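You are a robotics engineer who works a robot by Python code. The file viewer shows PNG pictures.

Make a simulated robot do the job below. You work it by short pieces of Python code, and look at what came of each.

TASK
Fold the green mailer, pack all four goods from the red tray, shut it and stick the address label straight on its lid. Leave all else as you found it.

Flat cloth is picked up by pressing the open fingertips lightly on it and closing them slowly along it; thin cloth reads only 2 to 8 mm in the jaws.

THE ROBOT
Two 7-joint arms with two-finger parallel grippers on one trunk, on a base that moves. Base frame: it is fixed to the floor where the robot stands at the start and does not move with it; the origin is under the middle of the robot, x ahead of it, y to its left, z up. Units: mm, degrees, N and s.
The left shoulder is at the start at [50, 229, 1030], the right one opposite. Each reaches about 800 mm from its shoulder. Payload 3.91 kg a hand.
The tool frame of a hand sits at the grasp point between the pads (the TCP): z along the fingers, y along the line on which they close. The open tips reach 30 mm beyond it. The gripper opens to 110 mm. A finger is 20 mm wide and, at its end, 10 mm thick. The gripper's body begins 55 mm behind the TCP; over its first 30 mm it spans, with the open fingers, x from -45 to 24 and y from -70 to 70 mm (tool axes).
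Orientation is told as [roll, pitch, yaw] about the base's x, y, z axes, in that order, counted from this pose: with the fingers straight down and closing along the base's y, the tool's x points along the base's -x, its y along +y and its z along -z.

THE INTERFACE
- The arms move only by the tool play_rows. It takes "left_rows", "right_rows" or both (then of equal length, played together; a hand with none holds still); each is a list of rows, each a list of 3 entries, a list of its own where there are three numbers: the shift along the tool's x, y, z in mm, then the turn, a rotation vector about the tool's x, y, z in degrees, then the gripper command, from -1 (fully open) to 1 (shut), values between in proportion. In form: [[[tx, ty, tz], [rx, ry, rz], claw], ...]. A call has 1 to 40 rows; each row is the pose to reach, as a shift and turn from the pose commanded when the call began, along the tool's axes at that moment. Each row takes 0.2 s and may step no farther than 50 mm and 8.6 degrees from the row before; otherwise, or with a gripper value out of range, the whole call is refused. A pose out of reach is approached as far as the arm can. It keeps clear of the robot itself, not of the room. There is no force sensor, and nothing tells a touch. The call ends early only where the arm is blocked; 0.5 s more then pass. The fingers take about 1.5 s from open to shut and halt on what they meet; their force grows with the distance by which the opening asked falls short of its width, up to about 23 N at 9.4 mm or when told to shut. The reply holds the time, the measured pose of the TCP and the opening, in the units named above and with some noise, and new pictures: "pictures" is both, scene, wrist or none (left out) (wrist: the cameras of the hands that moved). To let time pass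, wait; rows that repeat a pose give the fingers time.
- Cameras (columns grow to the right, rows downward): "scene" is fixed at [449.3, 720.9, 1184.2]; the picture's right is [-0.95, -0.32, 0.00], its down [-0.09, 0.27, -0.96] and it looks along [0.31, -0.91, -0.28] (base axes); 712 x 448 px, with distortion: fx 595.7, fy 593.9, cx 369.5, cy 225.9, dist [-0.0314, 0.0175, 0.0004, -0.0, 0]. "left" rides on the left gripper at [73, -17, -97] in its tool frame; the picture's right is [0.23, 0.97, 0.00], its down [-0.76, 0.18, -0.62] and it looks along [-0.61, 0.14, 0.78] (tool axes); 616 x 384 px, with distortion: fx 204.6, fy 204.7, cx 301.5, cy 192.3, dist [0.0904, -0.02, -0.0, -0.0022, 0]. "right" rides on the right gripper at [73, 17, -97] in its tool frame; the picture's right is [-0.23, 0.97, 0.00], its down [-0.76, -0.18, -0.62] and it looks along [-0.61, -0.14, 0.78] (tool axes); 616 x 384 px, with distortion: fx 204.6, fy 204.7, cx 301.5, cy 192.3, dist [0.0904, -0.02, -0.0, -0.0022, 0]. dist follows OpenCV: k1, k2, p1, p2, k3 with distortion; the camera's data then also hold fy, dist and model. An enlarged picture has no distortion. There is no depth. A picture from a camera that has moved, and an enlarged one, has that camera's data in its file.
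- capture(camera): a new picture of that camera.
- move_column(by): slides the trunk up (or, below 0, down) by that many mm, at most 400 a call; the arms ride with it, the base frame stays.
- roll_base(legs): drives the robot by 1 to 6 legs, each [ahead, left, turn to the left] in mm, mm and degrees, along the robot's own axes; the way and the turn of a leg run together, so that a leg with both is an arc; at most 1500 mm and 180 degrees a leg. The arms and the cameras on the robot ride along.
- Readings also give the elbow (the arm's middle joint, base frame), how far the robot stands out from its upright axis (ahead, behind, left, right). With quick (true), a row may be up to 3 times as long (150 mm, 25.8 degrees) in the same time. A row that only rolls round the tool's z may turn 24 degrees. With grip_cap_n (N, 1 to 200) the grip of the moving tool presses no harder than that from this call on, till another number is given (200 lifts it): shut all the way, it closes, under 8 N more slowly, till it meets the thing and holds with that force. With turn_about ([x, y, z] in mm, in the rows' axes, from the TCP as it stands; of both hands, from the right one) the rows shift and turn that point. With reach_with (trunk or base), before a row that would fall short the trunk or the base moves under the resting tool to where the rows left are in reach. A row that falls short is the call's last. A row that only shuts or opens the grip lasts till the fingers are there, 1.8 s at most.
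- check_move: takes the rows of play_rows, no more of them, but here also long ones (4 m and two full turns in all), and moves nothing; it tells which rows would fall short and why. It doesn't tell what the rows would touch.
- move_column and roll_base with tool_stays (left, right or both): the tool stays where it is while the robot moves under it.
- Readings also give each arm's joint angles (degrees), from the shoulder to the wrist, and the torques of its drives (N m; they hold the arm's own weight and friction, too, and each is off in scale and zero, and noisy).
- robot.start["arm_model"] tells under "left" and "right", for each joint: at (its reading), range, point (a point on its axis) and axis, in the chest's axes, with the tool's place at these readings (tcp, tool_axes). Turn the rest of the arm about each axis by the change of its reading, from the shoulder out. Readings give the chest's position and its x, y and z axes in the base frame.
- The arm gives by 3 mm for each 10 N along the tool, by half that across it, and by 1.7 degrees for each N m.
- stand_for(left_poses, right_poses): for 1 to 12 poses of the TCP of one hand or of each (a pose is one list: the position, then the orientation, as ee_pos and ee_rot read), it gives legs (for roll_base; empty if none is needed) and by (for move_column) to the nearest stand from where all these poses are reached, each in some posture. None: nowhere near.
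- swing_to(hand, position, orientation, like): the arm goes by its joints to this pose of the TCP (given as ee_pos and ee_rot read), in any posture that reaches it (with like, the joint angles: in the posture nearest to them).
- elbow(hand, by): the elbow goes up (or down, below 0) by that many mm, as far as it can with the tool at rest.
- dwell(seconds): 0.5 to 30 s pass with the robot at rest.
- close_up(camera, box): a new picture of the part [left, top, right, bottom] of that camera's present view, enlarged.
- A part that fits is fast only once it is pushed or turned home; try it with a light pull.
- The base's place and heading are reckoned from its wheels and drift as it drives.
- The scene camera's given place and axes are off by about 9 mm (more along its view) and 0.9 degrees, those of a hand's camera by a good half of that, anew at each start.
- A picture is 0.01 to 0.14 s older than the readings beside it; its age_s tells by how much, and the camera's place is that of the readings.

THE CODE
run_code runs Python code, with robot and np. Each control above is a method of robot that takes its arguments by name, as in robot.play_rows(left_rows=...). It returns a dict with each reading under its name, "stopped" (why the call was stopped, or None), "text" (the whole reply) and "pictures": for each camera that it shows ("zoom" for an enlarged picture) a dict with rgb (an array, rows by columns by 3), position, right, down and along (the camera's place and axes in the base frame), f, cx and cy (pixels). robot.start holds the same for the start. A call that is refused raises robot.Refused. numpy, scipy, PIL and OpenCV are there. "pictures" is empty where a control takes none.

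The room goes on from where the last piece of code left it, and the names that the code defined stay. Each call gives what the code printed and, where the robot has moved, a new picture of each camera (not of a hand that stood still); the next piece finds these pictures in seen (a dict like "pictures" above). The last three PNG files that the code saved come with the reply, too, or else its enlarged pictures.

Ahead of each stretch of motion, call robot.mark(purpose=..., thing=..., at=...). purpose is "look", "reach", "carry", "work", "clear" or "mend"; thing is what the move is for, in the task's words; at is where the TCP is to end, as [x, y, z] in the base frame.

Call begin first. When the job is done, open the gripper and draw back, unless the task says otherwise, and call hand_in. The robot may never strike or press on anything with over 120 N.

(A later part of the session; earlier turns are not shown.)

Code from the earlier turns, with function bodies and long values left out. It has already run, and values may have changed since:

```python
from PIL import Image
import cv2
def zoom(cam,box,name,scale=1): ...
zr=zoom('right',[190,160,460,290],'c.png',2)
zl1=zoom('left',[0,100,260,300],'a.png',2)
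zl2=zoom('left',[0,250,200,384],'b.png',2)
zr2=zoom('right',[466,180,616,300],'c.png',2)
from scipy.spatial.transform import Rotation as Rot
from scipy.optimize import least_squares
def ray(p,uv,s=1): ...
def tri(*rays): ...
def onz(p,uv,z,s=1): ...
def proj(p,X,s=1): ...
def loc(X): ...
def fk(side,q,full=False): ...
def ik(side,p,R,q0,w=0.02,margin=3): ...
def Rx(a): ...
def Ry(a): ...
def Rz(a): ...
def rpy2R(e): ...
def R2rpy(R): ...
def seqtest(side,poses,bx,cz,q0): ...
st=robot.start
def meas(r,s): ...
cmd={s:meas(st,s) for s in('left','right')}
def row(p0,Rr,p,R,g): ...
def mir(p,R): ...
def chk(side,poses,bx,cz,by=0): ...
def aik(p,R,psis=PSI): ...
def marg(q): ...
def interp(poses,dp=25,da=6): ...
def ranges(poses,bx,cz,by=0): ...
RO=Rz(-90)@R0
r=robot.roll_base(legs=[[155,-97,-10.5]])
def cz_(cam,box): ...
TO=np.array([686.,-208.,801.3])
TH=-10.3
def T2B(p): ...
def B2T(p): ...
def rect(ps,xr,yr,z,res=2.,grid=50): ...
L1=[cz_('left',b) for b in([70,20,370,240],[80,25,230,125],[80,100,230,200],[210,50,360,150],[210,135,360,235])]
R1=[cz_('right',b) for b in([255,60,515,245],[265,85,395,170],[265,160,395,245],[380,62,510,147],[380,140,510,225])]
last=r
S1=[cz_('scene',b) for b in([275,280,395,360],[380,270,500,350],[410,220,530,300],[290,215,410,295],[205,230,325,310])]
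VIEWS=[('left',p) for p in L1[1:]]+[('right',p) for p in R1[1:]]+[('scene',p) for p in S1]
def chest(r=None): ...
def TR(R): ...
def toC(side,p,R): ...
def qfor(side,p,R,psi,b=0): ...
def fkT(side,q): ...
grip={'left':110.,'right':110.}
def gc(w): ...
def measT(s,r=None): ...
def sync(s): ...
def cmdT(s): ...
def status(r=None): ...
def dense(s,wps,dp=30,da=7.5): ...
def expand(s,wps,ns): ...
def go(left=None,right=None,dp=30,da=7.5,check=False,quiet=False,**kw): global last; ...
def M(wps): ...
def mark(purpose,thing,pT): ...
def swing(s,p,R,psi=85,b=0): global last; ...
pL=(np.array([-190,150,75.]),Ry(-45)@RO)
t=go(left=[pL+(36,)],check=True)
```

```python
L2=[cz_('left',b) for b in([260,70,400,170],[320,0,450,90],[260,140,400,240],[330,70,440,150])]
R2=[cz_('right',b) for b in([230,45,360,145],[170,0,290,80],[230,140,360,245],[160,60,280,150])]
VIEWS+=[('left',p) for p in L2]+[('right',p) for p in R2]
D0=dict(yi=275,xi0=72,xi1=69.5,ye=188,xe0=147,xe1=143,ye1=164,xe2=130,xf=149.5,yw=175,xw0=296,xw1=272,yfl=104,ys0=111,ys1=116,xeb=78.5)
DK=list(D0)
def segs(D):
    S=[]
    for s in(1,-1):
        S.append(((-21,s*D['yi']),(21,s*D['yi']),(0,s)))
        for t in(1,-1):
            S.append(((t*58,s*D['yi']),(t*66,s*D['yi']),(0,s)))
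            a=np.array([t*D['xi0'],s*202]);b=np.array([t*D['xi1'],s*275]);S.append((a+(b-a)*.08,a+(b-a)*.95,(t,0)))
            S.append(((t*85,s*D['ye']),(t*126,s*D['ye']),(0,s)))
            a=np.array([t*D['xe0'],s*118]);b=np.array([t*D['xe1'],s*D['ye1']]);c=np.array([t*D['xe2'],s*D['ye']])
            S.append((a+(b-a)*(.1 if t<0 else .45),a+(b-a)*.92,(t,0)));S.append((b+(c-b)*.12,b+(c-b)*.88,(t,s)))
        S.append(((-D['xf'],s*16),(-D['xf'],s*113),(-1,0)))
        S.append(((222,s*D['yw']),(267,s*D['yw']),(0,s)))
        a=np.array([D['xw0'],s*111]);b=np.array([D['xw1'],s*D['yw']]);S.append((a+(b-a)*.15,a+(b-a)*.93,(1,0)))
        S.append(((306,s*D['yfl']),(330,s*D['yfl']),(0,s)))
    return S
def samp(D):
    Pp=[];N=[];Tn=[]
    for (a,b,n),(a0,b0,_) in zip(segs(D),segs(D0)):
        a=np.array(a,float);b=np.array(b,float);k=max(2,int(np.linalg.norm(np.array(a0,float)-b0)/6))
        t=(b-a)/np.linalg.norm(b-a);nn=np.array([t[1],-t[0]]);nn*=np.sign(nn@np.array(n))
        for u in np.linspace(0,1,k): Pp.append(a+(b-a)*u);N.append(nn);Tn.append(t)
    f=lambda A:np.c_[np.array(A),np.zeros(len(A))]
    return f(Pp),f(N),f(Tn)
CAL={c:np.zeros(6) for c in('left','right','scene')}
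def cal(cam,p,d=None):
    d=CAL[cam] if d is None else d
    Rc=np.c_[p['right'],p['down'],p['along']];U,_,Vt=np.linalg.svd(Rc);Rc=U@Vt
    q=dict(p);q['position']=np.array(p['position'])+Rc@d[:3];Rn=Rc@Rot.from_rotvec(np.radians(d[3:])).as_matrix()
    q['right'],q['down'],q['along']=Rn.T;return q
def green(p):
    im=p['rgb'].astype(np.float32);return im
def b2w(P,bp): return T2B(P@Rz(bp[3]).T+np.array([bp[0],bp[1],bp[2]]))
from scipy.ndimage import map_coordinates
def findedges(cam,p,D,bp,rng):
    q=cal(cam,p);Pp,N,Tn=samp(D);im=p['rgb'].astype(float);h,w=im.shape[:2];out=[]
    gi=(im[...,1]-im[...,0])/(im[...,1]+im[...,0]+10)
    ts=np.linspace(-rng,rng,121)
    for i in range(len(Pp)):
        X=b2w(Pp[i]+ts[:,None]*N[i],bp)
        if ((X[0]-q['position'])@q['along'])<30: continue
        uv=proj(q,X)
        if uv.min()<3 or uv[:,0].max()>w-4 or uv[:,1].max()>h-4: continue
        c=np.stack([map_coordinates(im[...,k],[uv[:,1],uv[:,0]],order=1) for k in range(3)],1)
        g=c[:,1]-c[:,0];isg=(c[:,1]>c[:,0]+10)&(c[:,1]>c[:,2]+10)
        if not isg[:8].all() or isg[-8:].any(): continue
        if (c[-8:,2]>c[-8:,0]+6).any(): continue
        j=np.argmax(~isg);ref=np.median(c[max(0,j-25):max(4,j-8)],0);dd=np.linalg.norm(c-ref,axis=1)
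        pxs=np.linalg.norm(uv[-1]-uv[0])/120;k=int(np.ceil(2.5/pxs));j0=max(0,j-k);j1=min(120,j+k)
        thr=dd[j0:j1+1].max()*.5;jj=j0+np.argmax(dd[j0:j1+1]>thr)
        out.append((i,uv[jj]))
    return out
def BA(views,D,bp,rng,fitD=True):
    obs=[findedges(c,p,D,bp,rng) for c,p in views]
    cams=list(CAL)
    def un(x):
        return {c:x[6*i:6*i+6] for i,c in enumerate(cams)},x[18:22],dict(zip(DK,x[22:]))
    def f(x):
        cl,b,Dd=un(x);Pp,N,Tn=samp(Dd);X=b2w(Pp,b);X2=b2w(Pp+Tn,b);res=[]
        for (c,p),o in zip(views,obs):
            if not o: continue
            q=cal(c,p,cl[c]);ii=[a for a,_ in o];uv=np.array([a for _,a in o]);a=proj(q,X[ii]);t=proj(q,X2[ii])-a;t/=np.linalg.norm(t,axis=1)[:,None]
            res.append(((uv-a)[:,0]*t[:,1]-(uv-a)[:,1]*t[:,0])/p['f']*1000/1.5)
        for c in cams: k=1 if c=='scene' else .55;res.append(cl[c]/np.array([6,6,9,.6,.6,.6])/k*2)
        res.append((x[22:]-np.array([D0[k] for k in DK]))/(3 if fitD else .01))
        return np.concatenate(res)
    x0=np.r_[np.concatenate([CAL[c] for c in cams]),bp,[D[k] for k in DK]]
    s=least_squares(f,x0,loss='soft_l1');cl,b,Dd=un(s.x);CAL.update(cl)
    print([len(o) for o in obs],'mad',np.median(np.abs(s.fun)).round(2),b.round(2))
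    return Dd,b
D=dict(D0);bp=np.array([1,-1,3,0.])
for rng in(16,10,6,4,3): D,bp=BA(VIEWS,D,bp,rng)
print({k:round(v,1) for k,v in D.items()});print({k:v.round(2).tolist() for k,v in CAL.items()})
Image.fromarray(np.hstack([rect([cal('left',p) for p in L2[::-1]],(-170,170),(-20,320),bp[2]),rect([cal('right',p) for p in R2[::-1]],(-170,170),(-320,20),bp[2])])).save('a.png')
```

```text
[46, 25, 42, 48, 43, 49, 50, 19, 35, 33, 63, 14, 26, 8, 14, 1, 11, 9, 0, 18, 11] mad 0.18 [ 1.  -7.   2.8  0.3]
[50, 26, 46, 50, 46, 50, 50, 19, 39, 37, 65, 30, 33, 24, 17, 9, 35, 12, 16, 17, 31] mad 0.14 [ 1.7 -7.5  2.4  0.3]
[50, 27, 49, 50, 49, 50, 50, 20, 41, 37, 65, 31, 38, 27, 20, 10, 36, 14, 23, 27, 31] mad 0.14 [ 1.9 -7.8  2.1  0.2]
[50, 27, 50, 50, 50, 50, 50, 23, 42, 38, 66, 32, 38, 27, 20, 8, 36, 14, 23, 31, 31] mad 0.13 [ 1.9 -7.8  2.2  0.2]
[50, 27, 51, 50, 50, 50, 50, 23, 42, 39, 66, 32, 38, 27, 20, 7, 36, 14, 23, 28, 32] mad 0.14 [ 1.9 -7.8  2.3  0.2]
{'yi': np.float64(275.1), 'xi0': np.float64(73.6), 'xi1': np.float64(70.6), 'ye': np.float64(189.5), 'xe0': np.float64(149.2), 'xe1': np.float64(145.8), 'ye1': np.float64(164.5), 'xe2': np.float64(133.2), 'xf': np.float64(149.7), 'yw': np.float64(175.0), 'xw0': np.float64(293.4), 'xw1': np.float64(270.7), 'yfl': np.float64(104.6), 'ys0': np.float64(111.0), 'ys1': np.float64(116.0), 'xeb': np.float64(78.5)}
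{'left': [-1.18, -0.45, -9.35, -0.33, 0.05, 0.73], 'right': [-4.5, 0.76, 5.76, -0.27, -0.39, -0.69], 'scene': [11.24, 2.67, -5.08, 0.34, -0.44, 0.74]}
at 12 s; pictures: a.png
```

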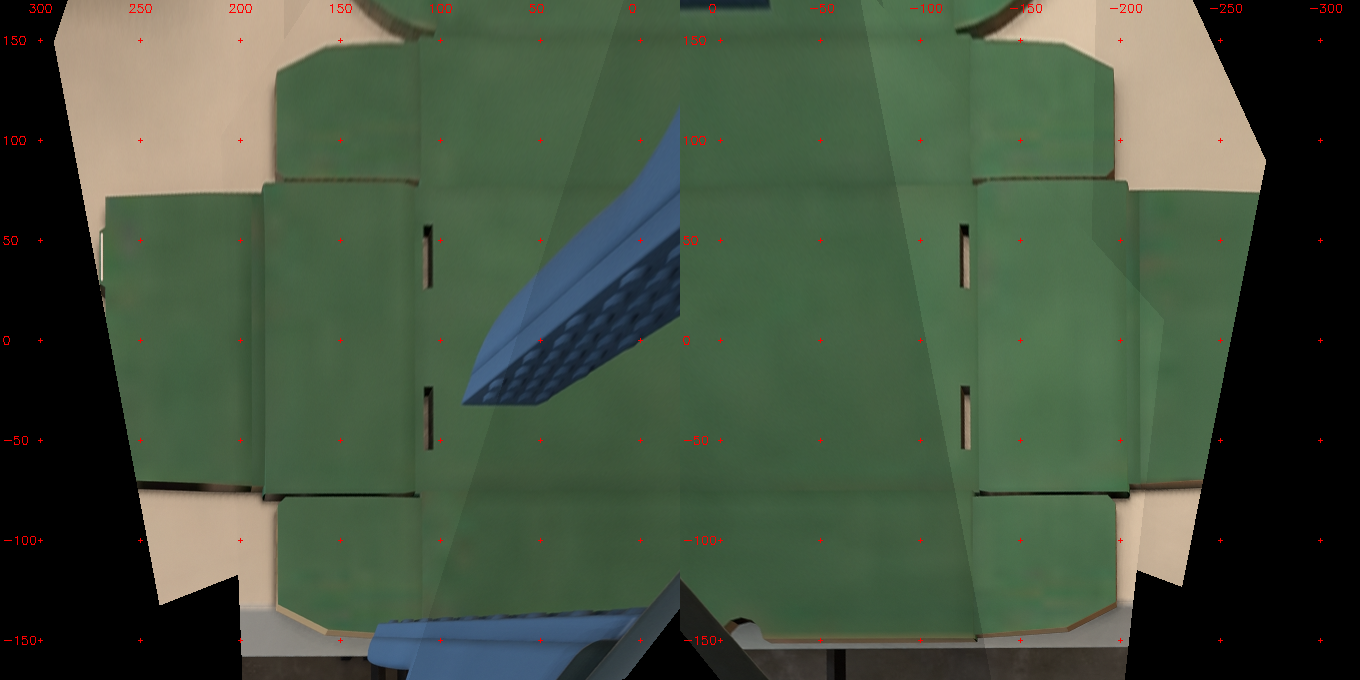

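```python
FL=cz_('left',[250,135,360,204]);FRa=cz_('right',[190,150,290,212]);FRb=cz_('right',[370,110,470,172])
def tool2w(s,P,r=None):
    p,R=meas(r or last,s);return np.array(P,float)@R.T+p
def show(p,name,s=2,pts=None,lines=None):
    im=cv2.resize(p['rgb'],None,fx=s,fy=s,interpolation=cv2.INTER_CUBIC)
    if pts is not None:
        for u,v in proj(p,pts,s):
            if abs(u)<1e4 and abs(v)<1e4: cv2.drawMarker(im,(int(round(u)),int(round(v))),(255,0,0),cv2.MARKER_CROSS,9,1)
    if lines is not None:
        for L in lines:
            L=np.array(L,float);L=np.concatenate([np.linspace(a,b,8) for a,b in zip(L[:-1],L[1:])])
            L=L[(L-p['position'])@p['along']>20]
            if len(L)>1: cv2.polylines(im,[np.clip(proj(p,L,s)*8,-1e6,1e6).round().astype(np.int32)],False,(255,60,255),1,cv2.LINE_AA,3)
    if name: Image.fromarray(im).save(name)
    return im
def tips(s):
    g=last[s+'_finger_gap']/2
    return tool2w(s,[[x,y,30] for x in(10,-10) for y in(g,-g)])
show(FL,'a.png',2,tips('left'));show(FRa,'b.png',2,tips('right'));show(FRb,'c.png',2,tips('right'))
rF=last
```

```text
at 12 s; pictures: a.png, b.png, c.png
```

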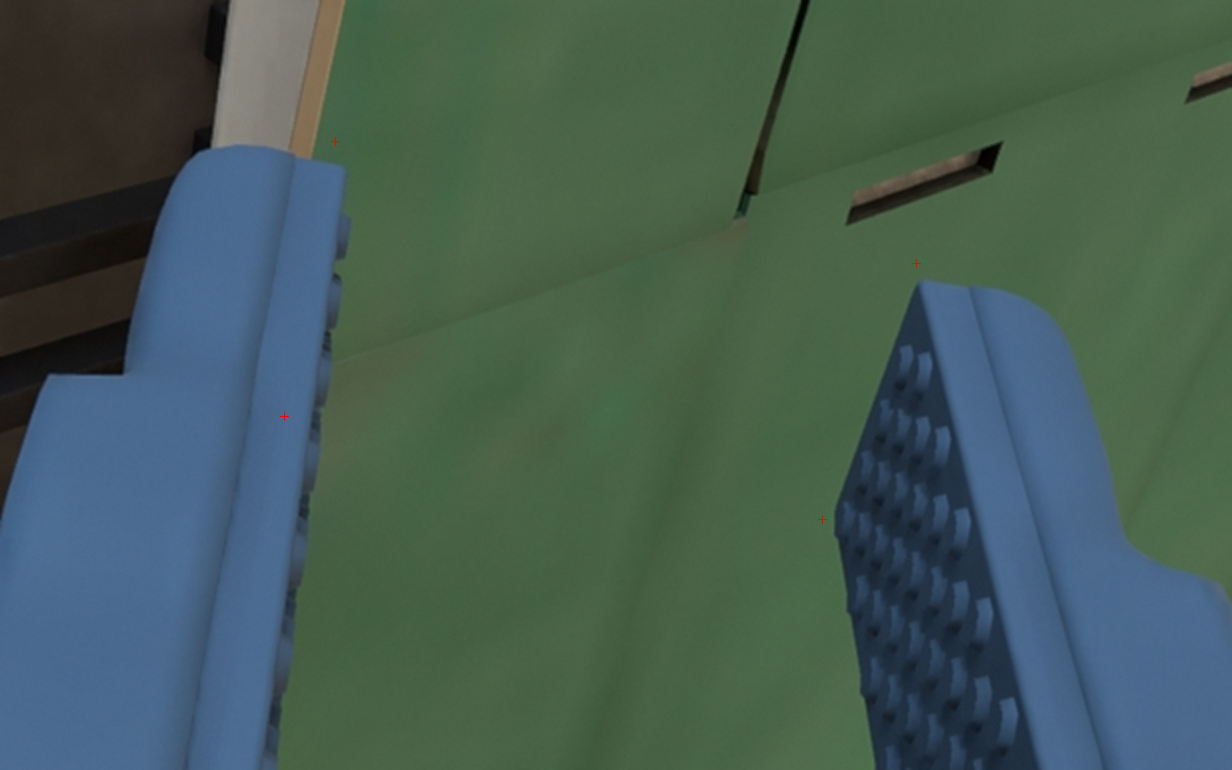

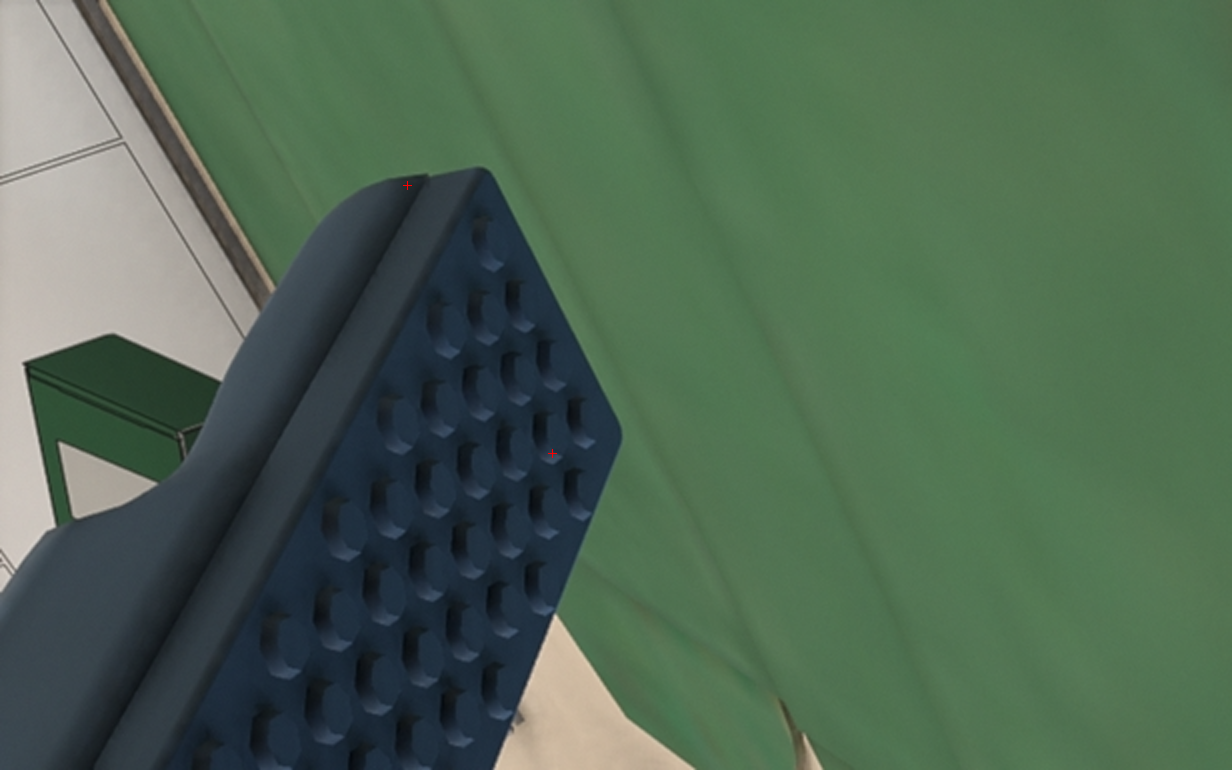

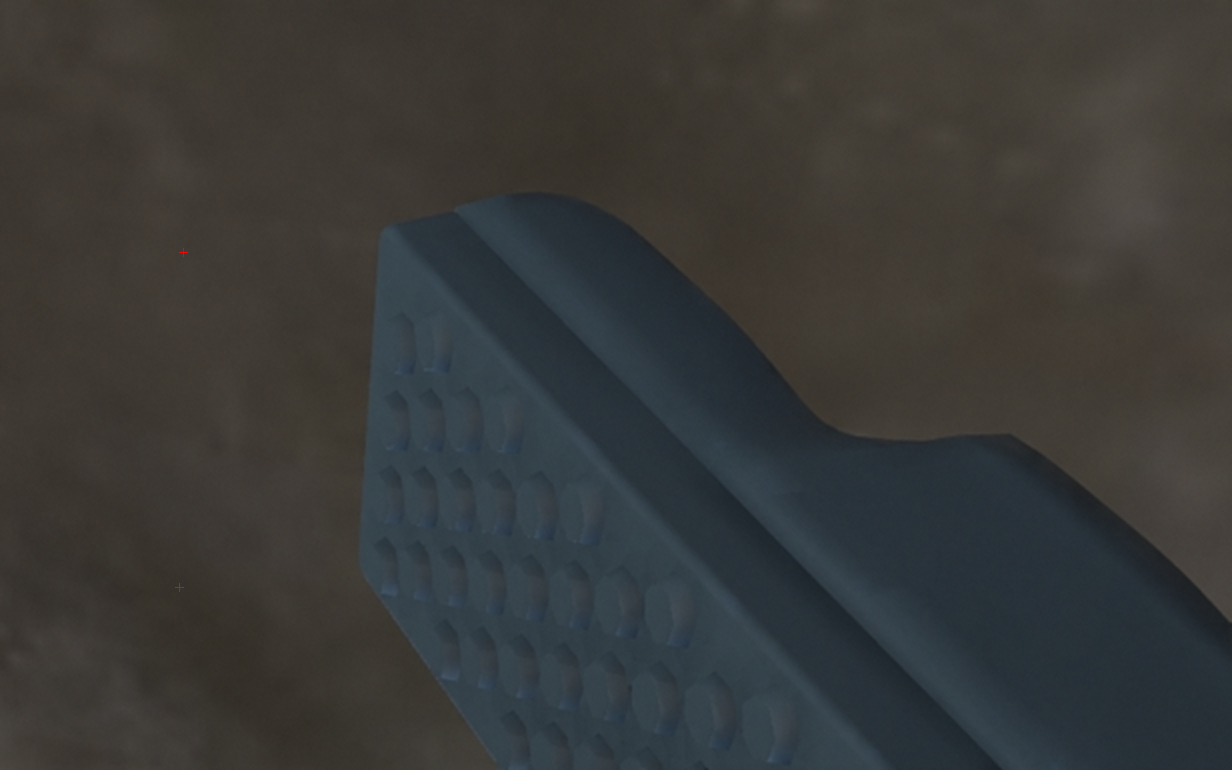

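```python
def tp(s,r,x,sy): return tool2w(s,[x,sy*(r[s+'_finger_gap']/2+0.5),30],r)
h2=lambda uv:(np.array(uv,float)+.5)/2-.5
FIX=[('left',FL,tp('left',rF,10,-1),h2((347,167))),('left',FL,tp('left',rF,10,1),h2((921,279))),('left',FL,tp('left',rF,-10,1),h2((833,518))),
('right',FRa,tp('right',rF,10,-1),h2((486,164))),('right',FRa,tp('right',rF,-10,-1),h2((625,435))),('right',FRb,tp('right',rF,10,1),h2((381,229))),('right',FRb,tp('right',rF,-10,1),h2((359,568))),
('left',zl1,tp('left',st,10,-1),h2((855,150))),('left',zl1,tp('left',st,-10,-1),h2((857,243)))]
def BA(views,D,bp,rng,fitD=True):
    obs=[findedges(c,p,D,bp,rng) for c,p in views]
    cams=list(CAL)
    def un(x):
        return {c:x[6*i:6*i+6] for i,c in enumerate(cams)},x[18:22],dict(zip(DK,x[22:]))
    def f(x):
        cl,b,Dd=un(x);Pp,N,Tn=samp(Dd);X=b2w(Pp,b);X2=b2w(Pp+Tn,b);res=[]
        for (c,p),o in zip(views,obs):
            if not o: continue
            q=cal(c,p,cl[c]);ii=[a for a,_ in o];uv=np.array([a for _,a in o]);a=proj(q,X[ii]);t=proj(q,X2[ii])-a;t/=np.linalg.norm(t,axis=1)[:,None]
            res.append(((uv-a)[:,0]*t[:,1]-(uv-a)[:,1]*t[:,0])/p['f']*1000/3)
        for c in cams: k=1 if c=='scene' else .55;res.append(cl[c]/np.array([6,6,9,.6,.6,.6])/k)
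        res.append((x[22:]-np.array([D0[k] for k in DK]))/(5 if fitD else .01))
        for c,p,X,uv in FIX: res.append((proj(cal(c,p,cl[c]),X)[0]-uv)/p['f']*1000/2)
        return np.concatenate(res)
    x0=np.r_[np.concatenate([CAL[c] for c in cams]),bp,[D[k] for k in DK]]
    s=least_squares(f,x0,loss='soft_l1',f_scale=1.5);cl,b,Dd=un(s.x);CAL.update(cl)
    print('mad',np.median(np.abs(s.fun)).round(2),b.round(2),s.fun[-2*len(FIX):])
    return Dd,b
for rng in(5,4,3): D,bp=BA(VIEWS,D,bp,rng)
print({k:float(round(v,1)) for k,v in D.items()});print({k:v.round(2).tolist() for k,v in CAL.items()})
Image.fromarray(np.hstack([rect([cal('left',p) for p in L2[::-1]],(-170,170),(-20,320),bp[2]),rect([cal('right',p) for p in R2[::-1]],(-170,170),(-320,20),bp[2])])).save('a.png')
Sx=cz_('scene',[430,230,570,330])
show(cal('scene',Sx),'b.png',2,np.r_[tips('left'),tips('right')])
```

```text
mad 0.1 [ 2.3 -7.7  2.2  0.4] [ 2.8 -0.7 -0.8 -0.9 -0.6 -0.9 -0.8 -1.7 -0.3 -0.1 -0.2 -0.5 -0.9  1.8 -0.4 -0.  -1.7  2.1]
mad 0.1 [ 2.3 -7.7  2.2  0.4] [ 2.8 -0.7 -0.8 -1.  -0.6 -0.9 -0.8 -1.6 -0.3 -0.1 -0.3 -0.6 -1.   1.8 -0.5 -0.  -1.8  2.1]
mad 0.1 [ 2.2 -7.7  2.2  0.4] [ 2.8 -0.7 -0.8 -0.9 -0.6 -0.9 -0.9 -1.8 -0.3 -0.2 -0.2 -0.6 -0.9  1.8 -0.4 -0.  -1.7  2.1]
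{'yi': 275.5, 'xi0': 73.7, 'xi1': 70.7, 'ye': 189.9, 'xe0': 149.4, 'xe1': 146.0, 'ye1': 164.7, 'xe2': 133.3, 'xf': 149.9, 'yw': 175.2, 'xw0': 294.5, 'xw1': 271.6, 'yfl': 104.8, 'ys0': 111.0, 'ys1': 116.0, 'xeb': 78.5}
{'left': [-1.88, -0.02, -10.14, -0.28, 0.2, 0.55], 'right': [-5.75, -0.93, 5.41, -0.51, -0.24, -0.78], 'scene': [13.68, 2.94, -6.83, 0.36, -0.61, 0.65]}
at 12 s; pictures: a.png, b.png
```

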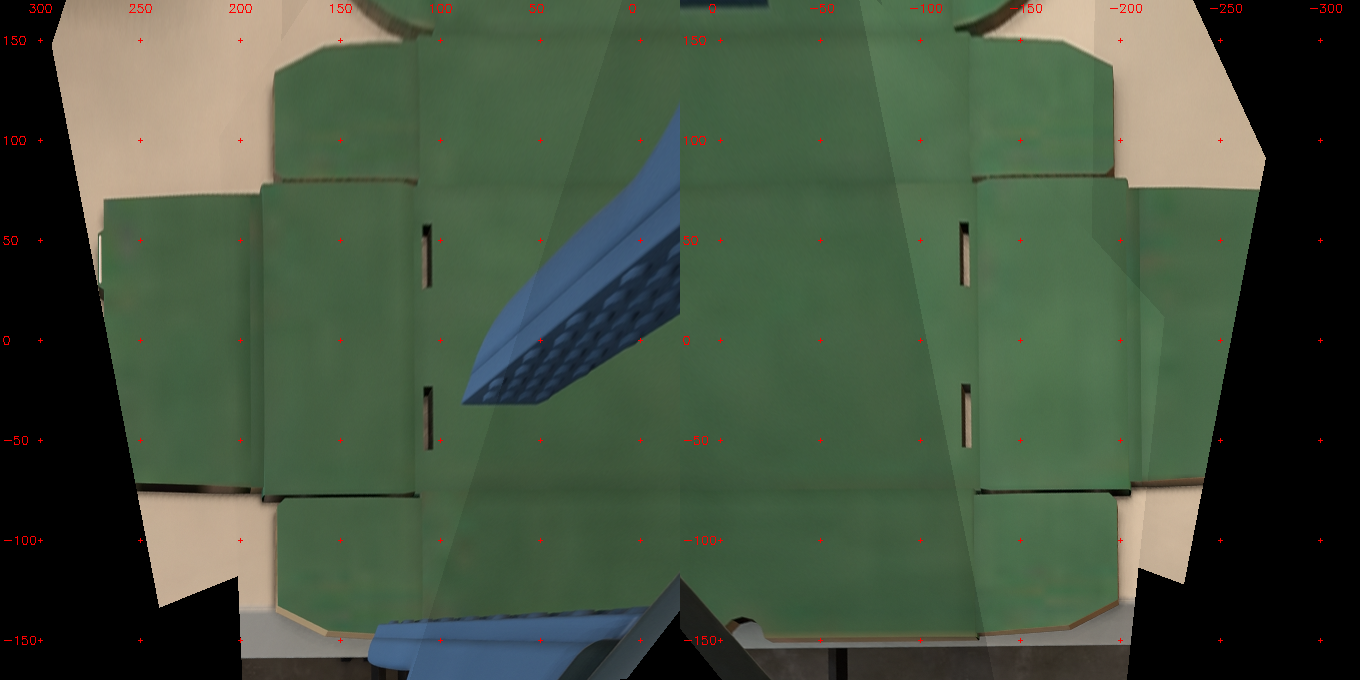

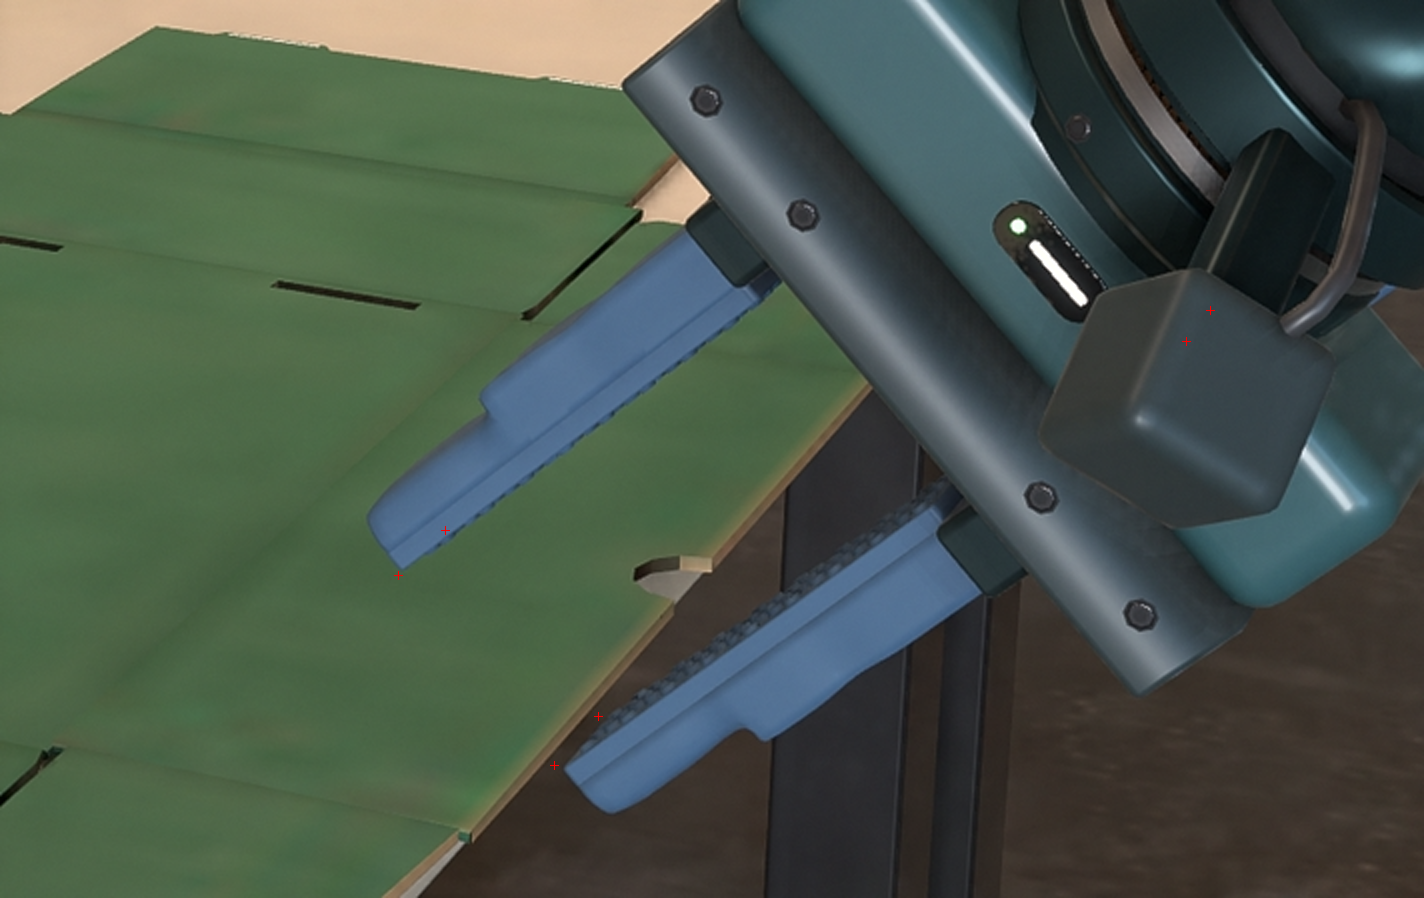

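```python
TO=T2B([bp[0],bp[1],bp[2]-3]);TH=TH+bp[3];bp=np.array([0,0,3.,0]);print(TO,TH)
a=rect([cal('left',p) for p in L2[::-1]],(-160,-20),(90,230),0,res=5,grid=10)
b=rect([cal('right',p) for p in R2[::-1]],(-160,-20),(-230,-90),0,res=5,grid=10)
Image.fromarray(np.hstack([a,b])).save('a.png')
a=rect([cal('left',p) for p in L1],(-90,170),(90,290),3,res=3.5,grid=20)
b=rect([cal('right',p) for p in R1],(-90,170),(-290,-90),3,res=3.5,grid=20)
im=np.hstack([a,b]).astype(float);Image.fromarray(np.clip((im-40)*2.6,0,255).astype(np.uint8)).save('b.png')
show(cal('scene',S1[0]),'c.png',2,T2B([[x,y,z] for x,y in((70.7,275.5),(-70.7,275.5),(133.3,189.9)) for z in(0,3)]))
```

```text
[ 686.8 -215.9  800.6] -9.855400244135097
at 12 s; pictures: a.png, b.png, c.png
```

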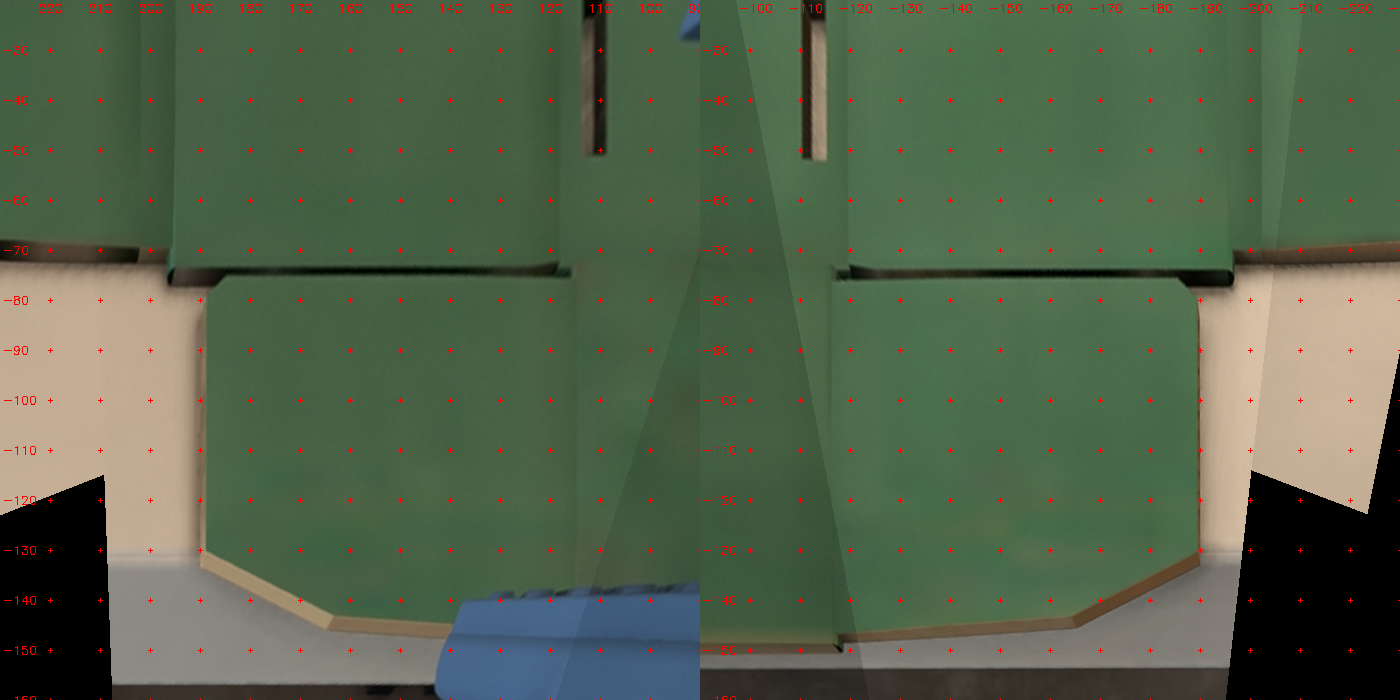

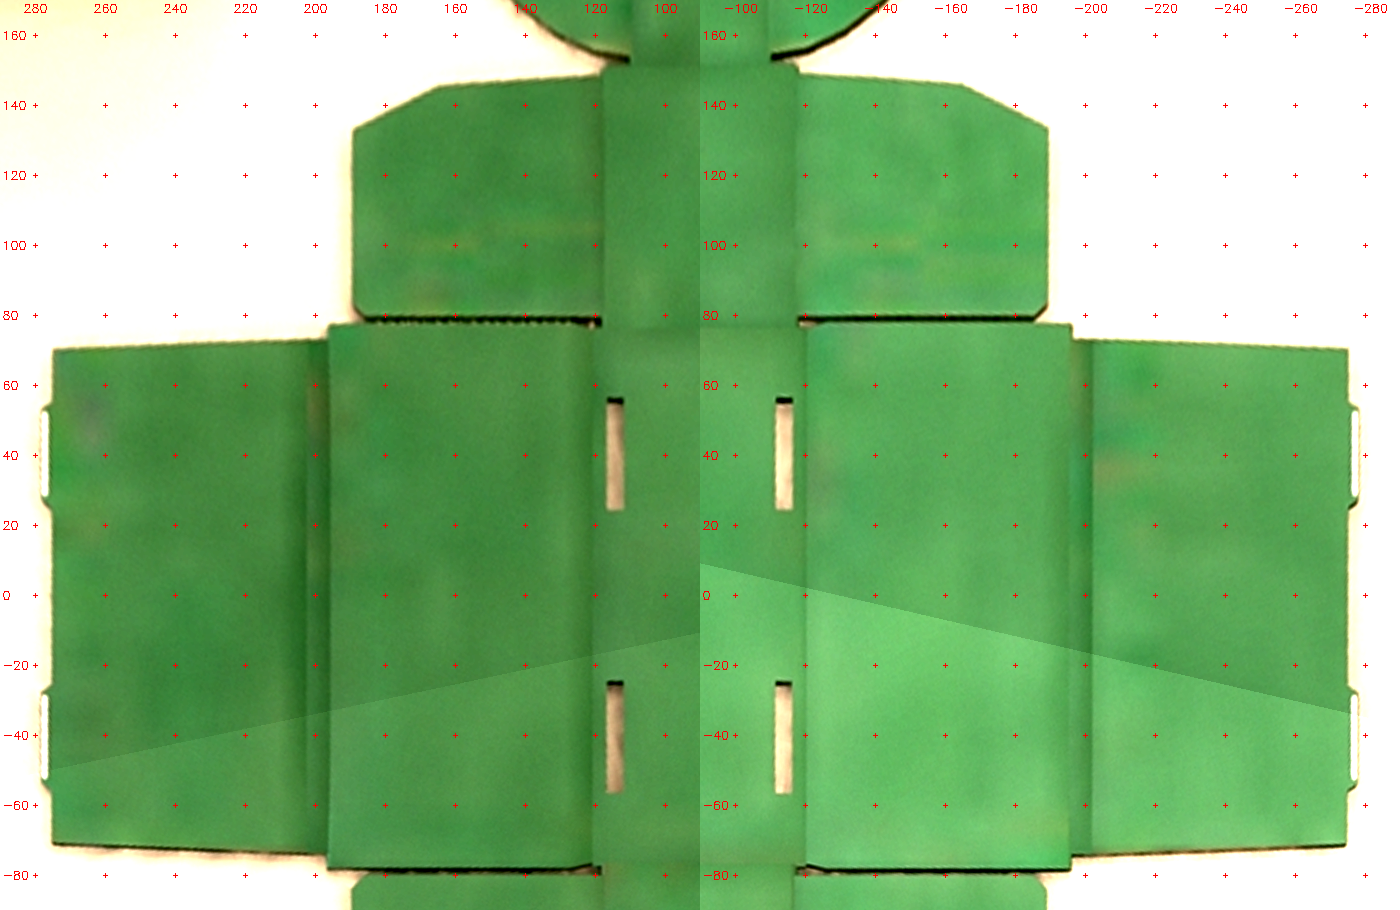

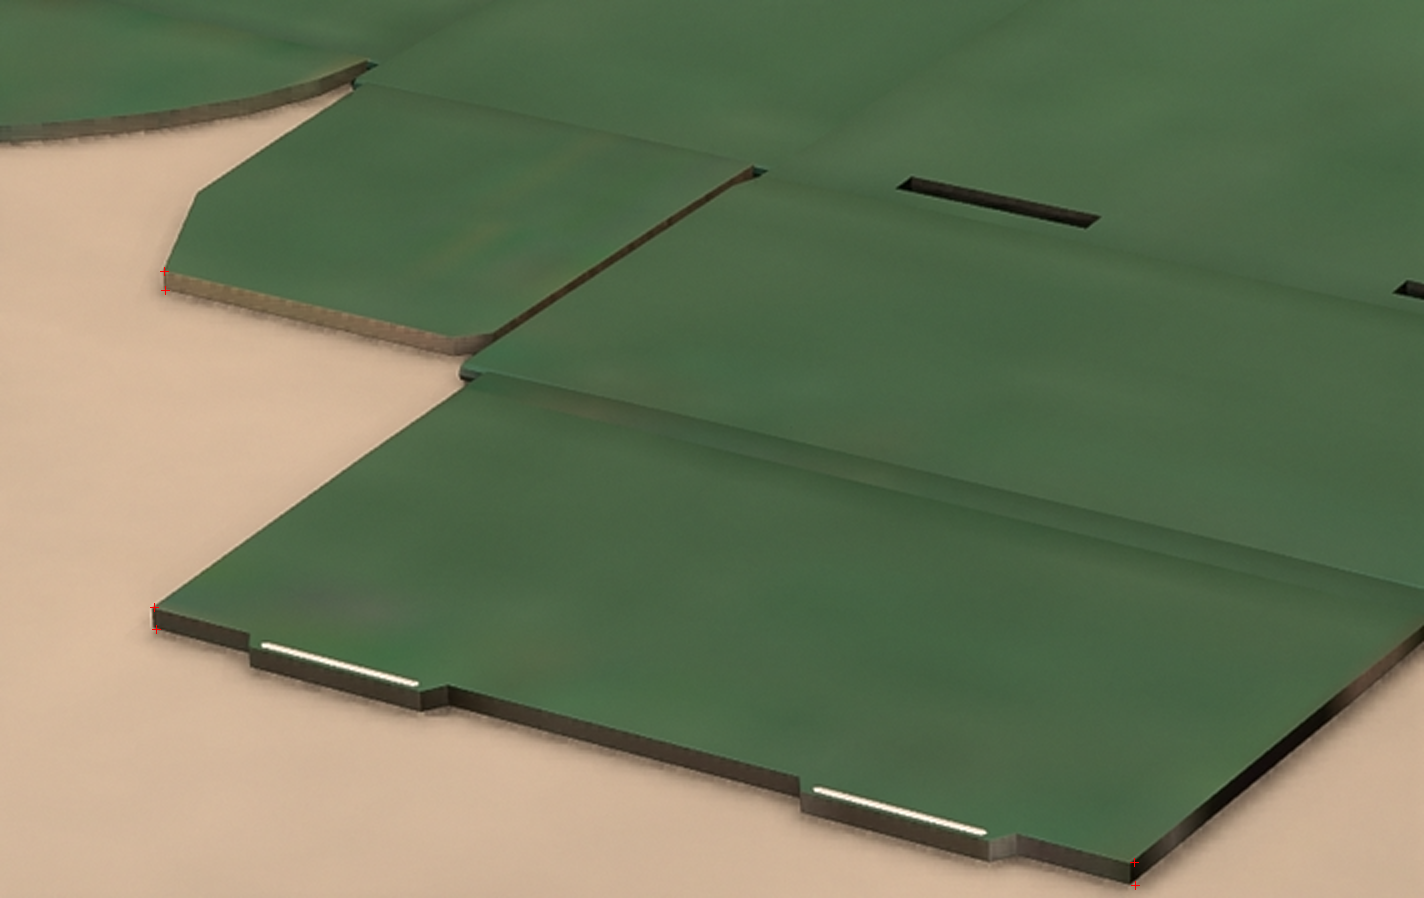

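```python
RH=Ry(-90)@RO
w=[([-187,147,30],Ry(-72)@RO,28),([-184,147,3],RH,28),([-166,147,1.5],RH,28,2)]
t=go(w,M(w),check=True)
if 'short' not in t:
    mark('reach','green mailer, front ears',w[-1][0])
    go(w,M(w))
    a=cz_('left',[235,100,385,194]);b=cz_('right',[235,100,385,194])
    ear=lambda s:T2B([[-149.4,s*117,3],[-146,s*164.7,3],[-133.3,s*190,3],[-80,s*190,3]])
    Image.fromarray(np.vstack([show(cal('left',a),None,1.6,lines=[ear(1)]),show(cal('right',b),None,1.6,lines=[ear(-1)])])).save('a.png')
```

```text
check 9 every row is in reach
NOTE ["left joints allow a turn about the tool's z of: [220.0, -140.0]", "right joints allow a turn about the tool's z of: [140.0, -220.0]"]
left T [-164.7  147.3    0.4] err [ 1.3  0.3 -1.1] rot [-0.1 -0.1  0.2] gap 28.0 q [  40.   32. -116.   97.  -57.  -97.   34.]
right T [-165.2 -145.7    1.7] err [0.8 1.3 0.2] rot [-0.1 -0.3 -0. ] gap 27.7 q [  29.   38. -101.   98.  -67.  -86.   31.]
t 15.3 chest [-552.2   10.9  398.5] stopped None
at 15 s; pictures: scene, right, left, a.png
```

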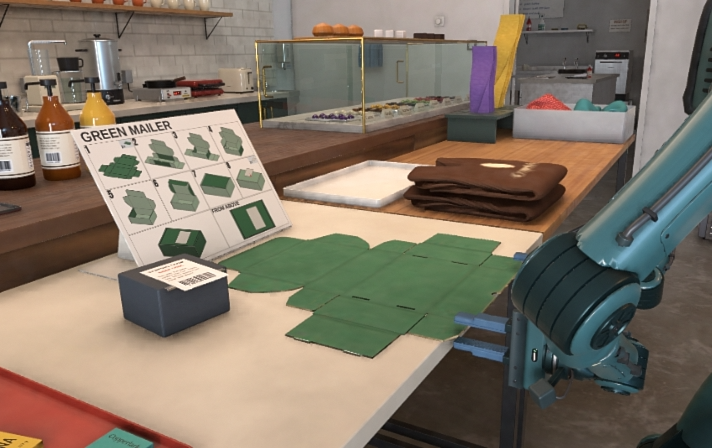

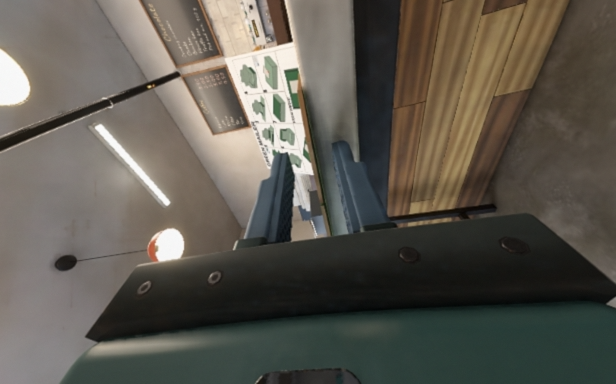

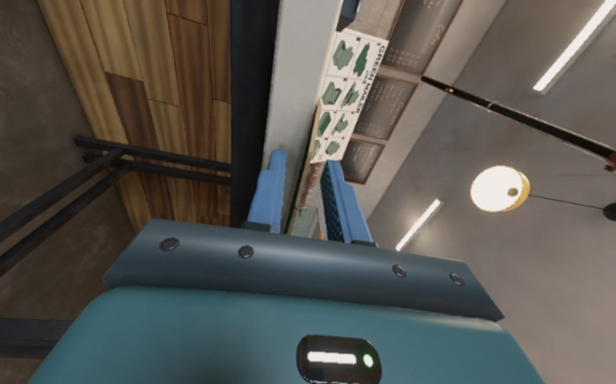

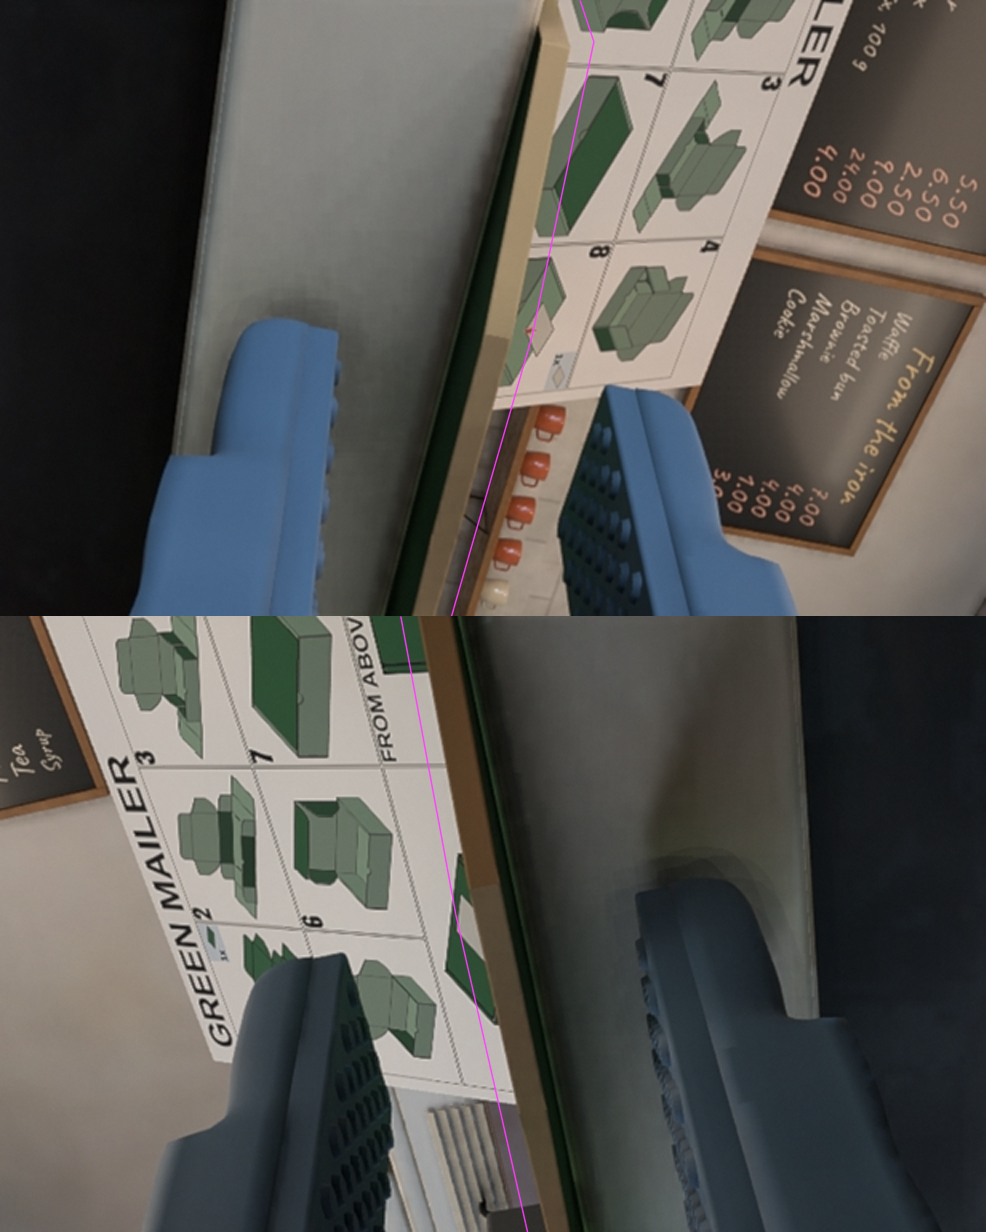

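```python
hs=lambda uv,s:(np.array(uv,float)+.5)/s-.5
BF=[('left',a,lambda D:[-D['xe1'],D['ye1'],0],hs((505,338),1.6)),('left',a,lambda D:[-D['xe2'],D['ye'],0],hs((569,42),1.6)),('right',b,lambda D:[-D['xe1'],-D['ye1'],0],hs((472,273),1.6))]
FIX+=[('left',a,tp('left',last,10,-1),hs((338,331),1.6)),('left',a,tp('left',last,10,1),hs((608,385),1.6)),('left',a,tp('left',last,-10,1),hs((557,528),1.6)),
('right',b,tp('right',last,10,-1),hs((346,953-616),1.6)),('right',b,tp('right',last,10,1),hs((636,894-616),1.6)),
('scene',Sx,tp('left',rF,10,1),h2((401,571))),('scene',Sx,tp('left',rF,10,-1),h2((565,767)))]
def BA(views,D,bp,rng,fitD=True):
    obs=[findedges(c,p,D,bp,rng) for c,p in views]
    cams=list(CAL)
    def un(x):
        return {c:x[6*i:6*i+6] for i,c in enumerate(cams)},x[18:22],dict(zip(DK,x[22:]))
    def f(x):
        cl,b,Dd=un(x);Pp,N,Tn=samp(Dd);X=b2w(Pp,b);X2=b2w(Pp+Tn,b);res=[]
        for (c,p),o in zip(views,obs):
            if not o: continue
            q=cal(c,p,cl[c]);ii=[a for a,_ in o];uv=np.array([a for _,a in o]);a=proj(q,X[ii]);t=proj(q,X2[ii])-a;t/=np.linalg.norm(t,axis=1)[:,None]
            res.append(((uv-a)[:,0]*t[:,1]-(uv-a)[:,1]*t[:,0])/p['f']*1000/5)
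        for c in cams: k=1 if c=='scene' else .55;res.append(cl[c]/np.array([6,6,9,.6,.6,.6])/k)
        res.append((x[22:]-np.array([D0[k] for k in DK]))/(5 if fitD else .01))
        for c,p,X,uv in FIX: res.append((proj(cal(c,p,cl[c]),X)[0]-uv)/p['f']*1000/(.7 if c=='scene' else 3))
        for c,p,fx,uv in BF: res.append((proj(cal(c,p,cl[c]),b2w(np.array(fx(Dd),float),b))[0]-uv)/p['f']*1000/4)
        return np.concatenate(res)
    x0=np.r_[np.concatenate([CAL[c] for c in cams]),bp,[D[k] for k in DK]]
    s=least_squares(f,x0);cl,b,Dd=un(s.x);CAL.update(cl)
    print('mad',np.median(np.abs(s.fun)).round(2),b.round(2),s.fun[-2*len(FIX)-2*len(BF):])
    return Dd,b
for rng in(4,3): D,bp=BA(VIEWS,D,bp,rng)
print({k:float(round(v,1)) for k,v in D.items()});print({k:v.round(2).tolist() for k,v in CAL.items()})
```

```text
mad 0.14 [1.2 0.2 2.1 0. ] [ 0.7  1.1 -1.4  1.2 -1.3  1.1 -0.7 -2.4 -0.3 -1.2  0.4 -2.3 -0.1 -0.5 -1.9  1.4 -2.7  2.8  3.1 -2.5 -0.1 -2.9  0.1 -2.7 -0.   3.1 -1.   3.5  0.7 -0.  -0.5 -0.2  2.5
 -0.9  1.8  0.5 -1.   1.6]
mad 0.14 [1.4 0.3 2.  0.1] [ 0.7  1.2 -1.4  1.2 -1.4  1.1 -0.7 -2.5 -0.2 -1.2  0.4 -2.3 -0.1 -0.4 -1.7  1.4 -2.6  2.8  3.2 -2.5 -0.1 -2.8  0.1 -2.7  0.   3.1 -1.   3.5  0.8  0.  -0.5 -0.2  2.4
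 -0.9  1.8  0.6 -0.9  1.5]
{'yi': 275.9, 'xi0': 73.8, 'xi1': 71.0, 'ye': 189.7, 'xe0': 149.9, 'xe1': 146.1, 'ye1': 164.9, 'xe2': 133.5, 'xf': 150.3, 'yw': 175.3, 'xw0': 295.2, 'xw1': 272.0, 'yfl': 104.9, 'ys0': 111.0, 'ys1': 116.0, 'xeb': 78.5}
{'left': [-1.36, -1.22, -9.76, -0.42, 0.21, 0.39], 'right': [-5.95, -0.26, 5.74, -0.47, -0.21, -0.72], 'scene': [9.89, 2.04, -8.16, 0.28, -0.46, 0.52]}
at 15 s; pictures: none, as the robot has not moved
```

```python
for i in range(5):
    r=robot.capture(camera='left');p=r['pictures']['left'];print(p['position'],p['along']*100,p['age_s'],[k for k in r if k not in('pictures','text','stopped')], r['text'][:60])
print(a['position'],a['along']*100)
p,R=meas(last,'left');print(p+R@np.array([73,-17,-97]))
p,R=cmd['left'];print(p+R@np.array([73,-17,-97]))
```

```text
[466.8  44.8 781.7] [ 66.8 -73.   14.5] 0.082 ['taken'] taken
[466.8  44.8 781.7] [ 66.8 -73.   14.5] 0.082 ['taken'] taken
[466.8  44.8 781.7] [ 66.8 -73.   14.5] 0.082 ['taken'] taken
[466.8  44.8 781.7] [ 66.8 -73.   14.5] 0.082 ['taken'] taken
[466.8  44.8 781.7] [ 66.8 -73.   14.5] 0.082 ['taken'] taken
[466.8  44.8 781.7] [ 66.8 -73.   14.5]
[466.4  45.7 783.7]
[465.3  45.8 785.1]
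at 15 s; pictures: none, as the robot has not moved
```

```python
r4={'left_ee_pos':[557.4,-57.5,1195.8],'left_ee_rot':[0,.1,-10.5],'right_ee_pos':[436.4,-308.3,1221.7],'right_ee_rot':[0,0,-10.6]}
rG=last
G={'left':[(st,zl1),(r4,L1[0]),(rF,L2[0]),(rG,a)],'right':[(st,zr),(r4,R1[0]),(rF,R2[0]),(rG,b)]}
MR={}
for s in G:
    Rs=[]
    for r,p in G[s]:
        t,R=meas(r,s);Rs.append(Rot.from_matrix(R.T@np.c_[p['right'],p['down'],p['along']]))
    m=Rot.concatenate(Rs).mean();MR[s]=m.as_matrix()
    for (r,p),Q in zip(G[s],Rs):
        t,R=meas(r,s);print(s,R.T@(p['position']-t),np.degrees((Q*m.inv()).as_rotvec()).round(2).tolist(), p['position']-t-R@np.array([73,-17 if s=='left' else 17,-97]))
print(seen['left']['position'],seen['right']['position'],b['position'])
```

```text
left [ 74.2 -17.3 -95.2] [-0.08, 0.04, 0.01] [-1.2 -0.3 -1.8]
left [ 73.3 -16.7 -94.3] [0.04, 0.01, 0.01] [-0.3  0.3 -2.7]
left [ 74.  -18.3 -95.6] [0.02, -0.06, 0.06] [ 0.2  1.  -1.9]
left [ 72.2 -19.  -96.5] [0.03, 0.01, -0.07] [ 0.4 -0.9 -2. ]
right [ 72.   16.6 -96.9] [0.07, -0.11, -0.02] [ 1.  -0.4 -0.1]
right [ 73.6  18.4 -98.4] [-0.05, 0.08, -0.01] [-0.4  1.5  1.4]
right [ 72.5  16.3 -97.9] [0.01, -0.05, -0.06] [-0.1  0.5  1.2]
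right [ 73.8  16.7 -96.1] [-0.04, 0.07, 0.1] [ 0.7 -0.9  0.3]
[466.8  44.8 781.7] [ 391.8 -387.4  785.2] [ 391.8 -387.4  785.2]
at 15 s; pictures: none, as the robot has not moved
```

```python
MP={'left':np.array([73,-17,-97.]),'right':np.array([73,17,-97.])}
def fixpose(s,p,r):
    t,R=meas(r,s);p['position']=t+R@MP[s];p['right'],p['down'],p['along']=(R@MR[s]).T;return p
for s,r,ps in(('left',st,[zl1,zl2]),('right',st,[zr,zr2]),('left',r4,L1),('right',r4,R1),('left',rF,L2+[FL]),('right',rF,R2+[FRa,FRb]),('left',rG,[a]),('right',rG,[b])):
    for p in ps: fixpose(s,p,r)
def cz_(cam,box):
    p=robot.close_up(camera=cam,box=[int(b) for b in box])['pictures']['zoom']
    return fixpose(cam,p,last) if cam!='scene' else p
def Z_(cam,box): return cal(cam,cz_(cam,box))
for rng in(6,4,3): D,bp=BA(VIEWS,D,bp,rng)
print({k:float(round(v,1)) for k,v in D.items()});print({k:v.round(2).tolist() for k,v in CAL.items()})
```

```text
mad 0.09 [ 1.4 -1.1  1.9 -0.3] [ 0.5 -0.4 -0.2 -0.4 -0.2  0.2 -0.3 -0.1  0.1  0.9 -0.2 -0.3 -0.5  1.3  0.1 -0.9 -0.6  1.3  1.1 -0.2 -1.1 -0.8 -0.7 -0.3  0.2 -0.6 -1.2 -0.2  0.9  0.2 -0.2  0.   0.4
  1.4 -0.5  1.4 -0.6 -1.1]
mad 0.08 [ 1.2 -1.1  1.9 -0.3] [ 0.5 -0.4 -0.2 -0.4 -0.2  0.2 -0.3 -0.   0.1  1.  -0.3 -0.4 -0.5  1.2  0.1 -0.9 -0.7  1.3  1.1 -0.2 -1.1 -0.9 -0.7 -0.3  0.2 -0.6 -1.3 -0.2  0.8  0.2 -0.2  0.   0.5
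  1.5 -0.4  1.4 -0.7 -1.1]
mad 0.08 [ 1.1 -1.   2.  -0.2] [ 0.5 -0.4 -0.2 -0.4 -0.3  0.2 -0.4 -0.1 -0.   1.  -0.1 -0.4 -0.4  1.2  0.1 -0.9 -0.7  1.3  1.1 -0.2 -1.1 -0.8 -0.8 -0.3  0.2 -0.6 -1.2 -0.3  0.8  0.2 -0.3  0.   0.6
  1.5 -0.2  1.4 -0.8 -1.1]
{'yi': 275.5, 'xi0': 73.6, 'xi1': 70.9, 'ye': 189.8, 'xe0': 149.3, 'xe1': 145.9, 'ye1': 164.5, 'xe2': 132.9, 'xf': 149.8, 'yw': 175.5, 'xw0': 294.8, 'xw1': 271.3, 'yfl': 105.1, 'ys0': 111.0, 'ys1': 116.0, 'xeb': 78.5}
{'left': [-2.55, -2.6, -6.94, -0.38, 0.1, 0.68], 'right': [-6.57, 0.51, 5.22, -0.31, -0.18, -0.61], 'scene': [8.71, 2.33, -5.92, 0.31, -0.34, 0.64]}
at 15 s; pictures: none, as the robot has not moved
```

```python
TO=T2B([bp[0],bp[1],bp[2]-3]);TH=TH+bp[3];bp=np.array([0,0,3.,0]);print(TO,TH)
def fw(th,sh=0,ear=0,dz=0,w=0):
    """left hand pose on the left front ear: wall angle th, ear angle ear, blank shifted sh along x"""
    H=np.array([-76.5,0,1.5]);E=np.array([0,117,1.5]);p=np.array([-165.,147,1.5]);R=RH
    p=E+Rx(ear)@(p-E);R=Rx(ear)@R
    p=H+Ry(th)@(p-H);R=Ry(th)@R
    return (p+[sh,0,dz],R,w)
shf=lambda th:-88*np.clip((th-40)/80,0,1)
w1=[fw(0,w=28),fw(0,w=0)]
w2=[fw(t,shf(t),dz=.4) for t in np.arange(6,133,6)]
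t=go(w1+w2,M(w1+w2),check=True)
if 'short' not in t:
    mark('work','green mailer, front wall',w2[9][0])
    go(w1+w2[:10],M(w1+w2[:10]))
```

```text
[ 687.7 -217.1  799.5] -10.103695500972657
check 24 every row is in reach
NOTE ["left joints allow a turn about the tool's z of: [210.0, -240.0]", "right joints allow a turn about the tool's z of: [250.0, -200.0]"]
left T [-142.9  148.1   78.6] err [-0.2  1.1  0. ] rot [-0.1 -0.5  0. ] gap 2.0 q [ 65.  44. -96. 125.  31. -79.  -1.]
right T [-141.6 -146.2   78.7] err [1.2 0.8 0.1] rot [ 0.1 -0.1  0. ] gap 2.1 q [ 52.  47. -82. 125.  28. -82. -11.]
t 18.6 chest [-553.6    9.6  399.4] stopped None
at 19 s; pictures: scene, right, left
```

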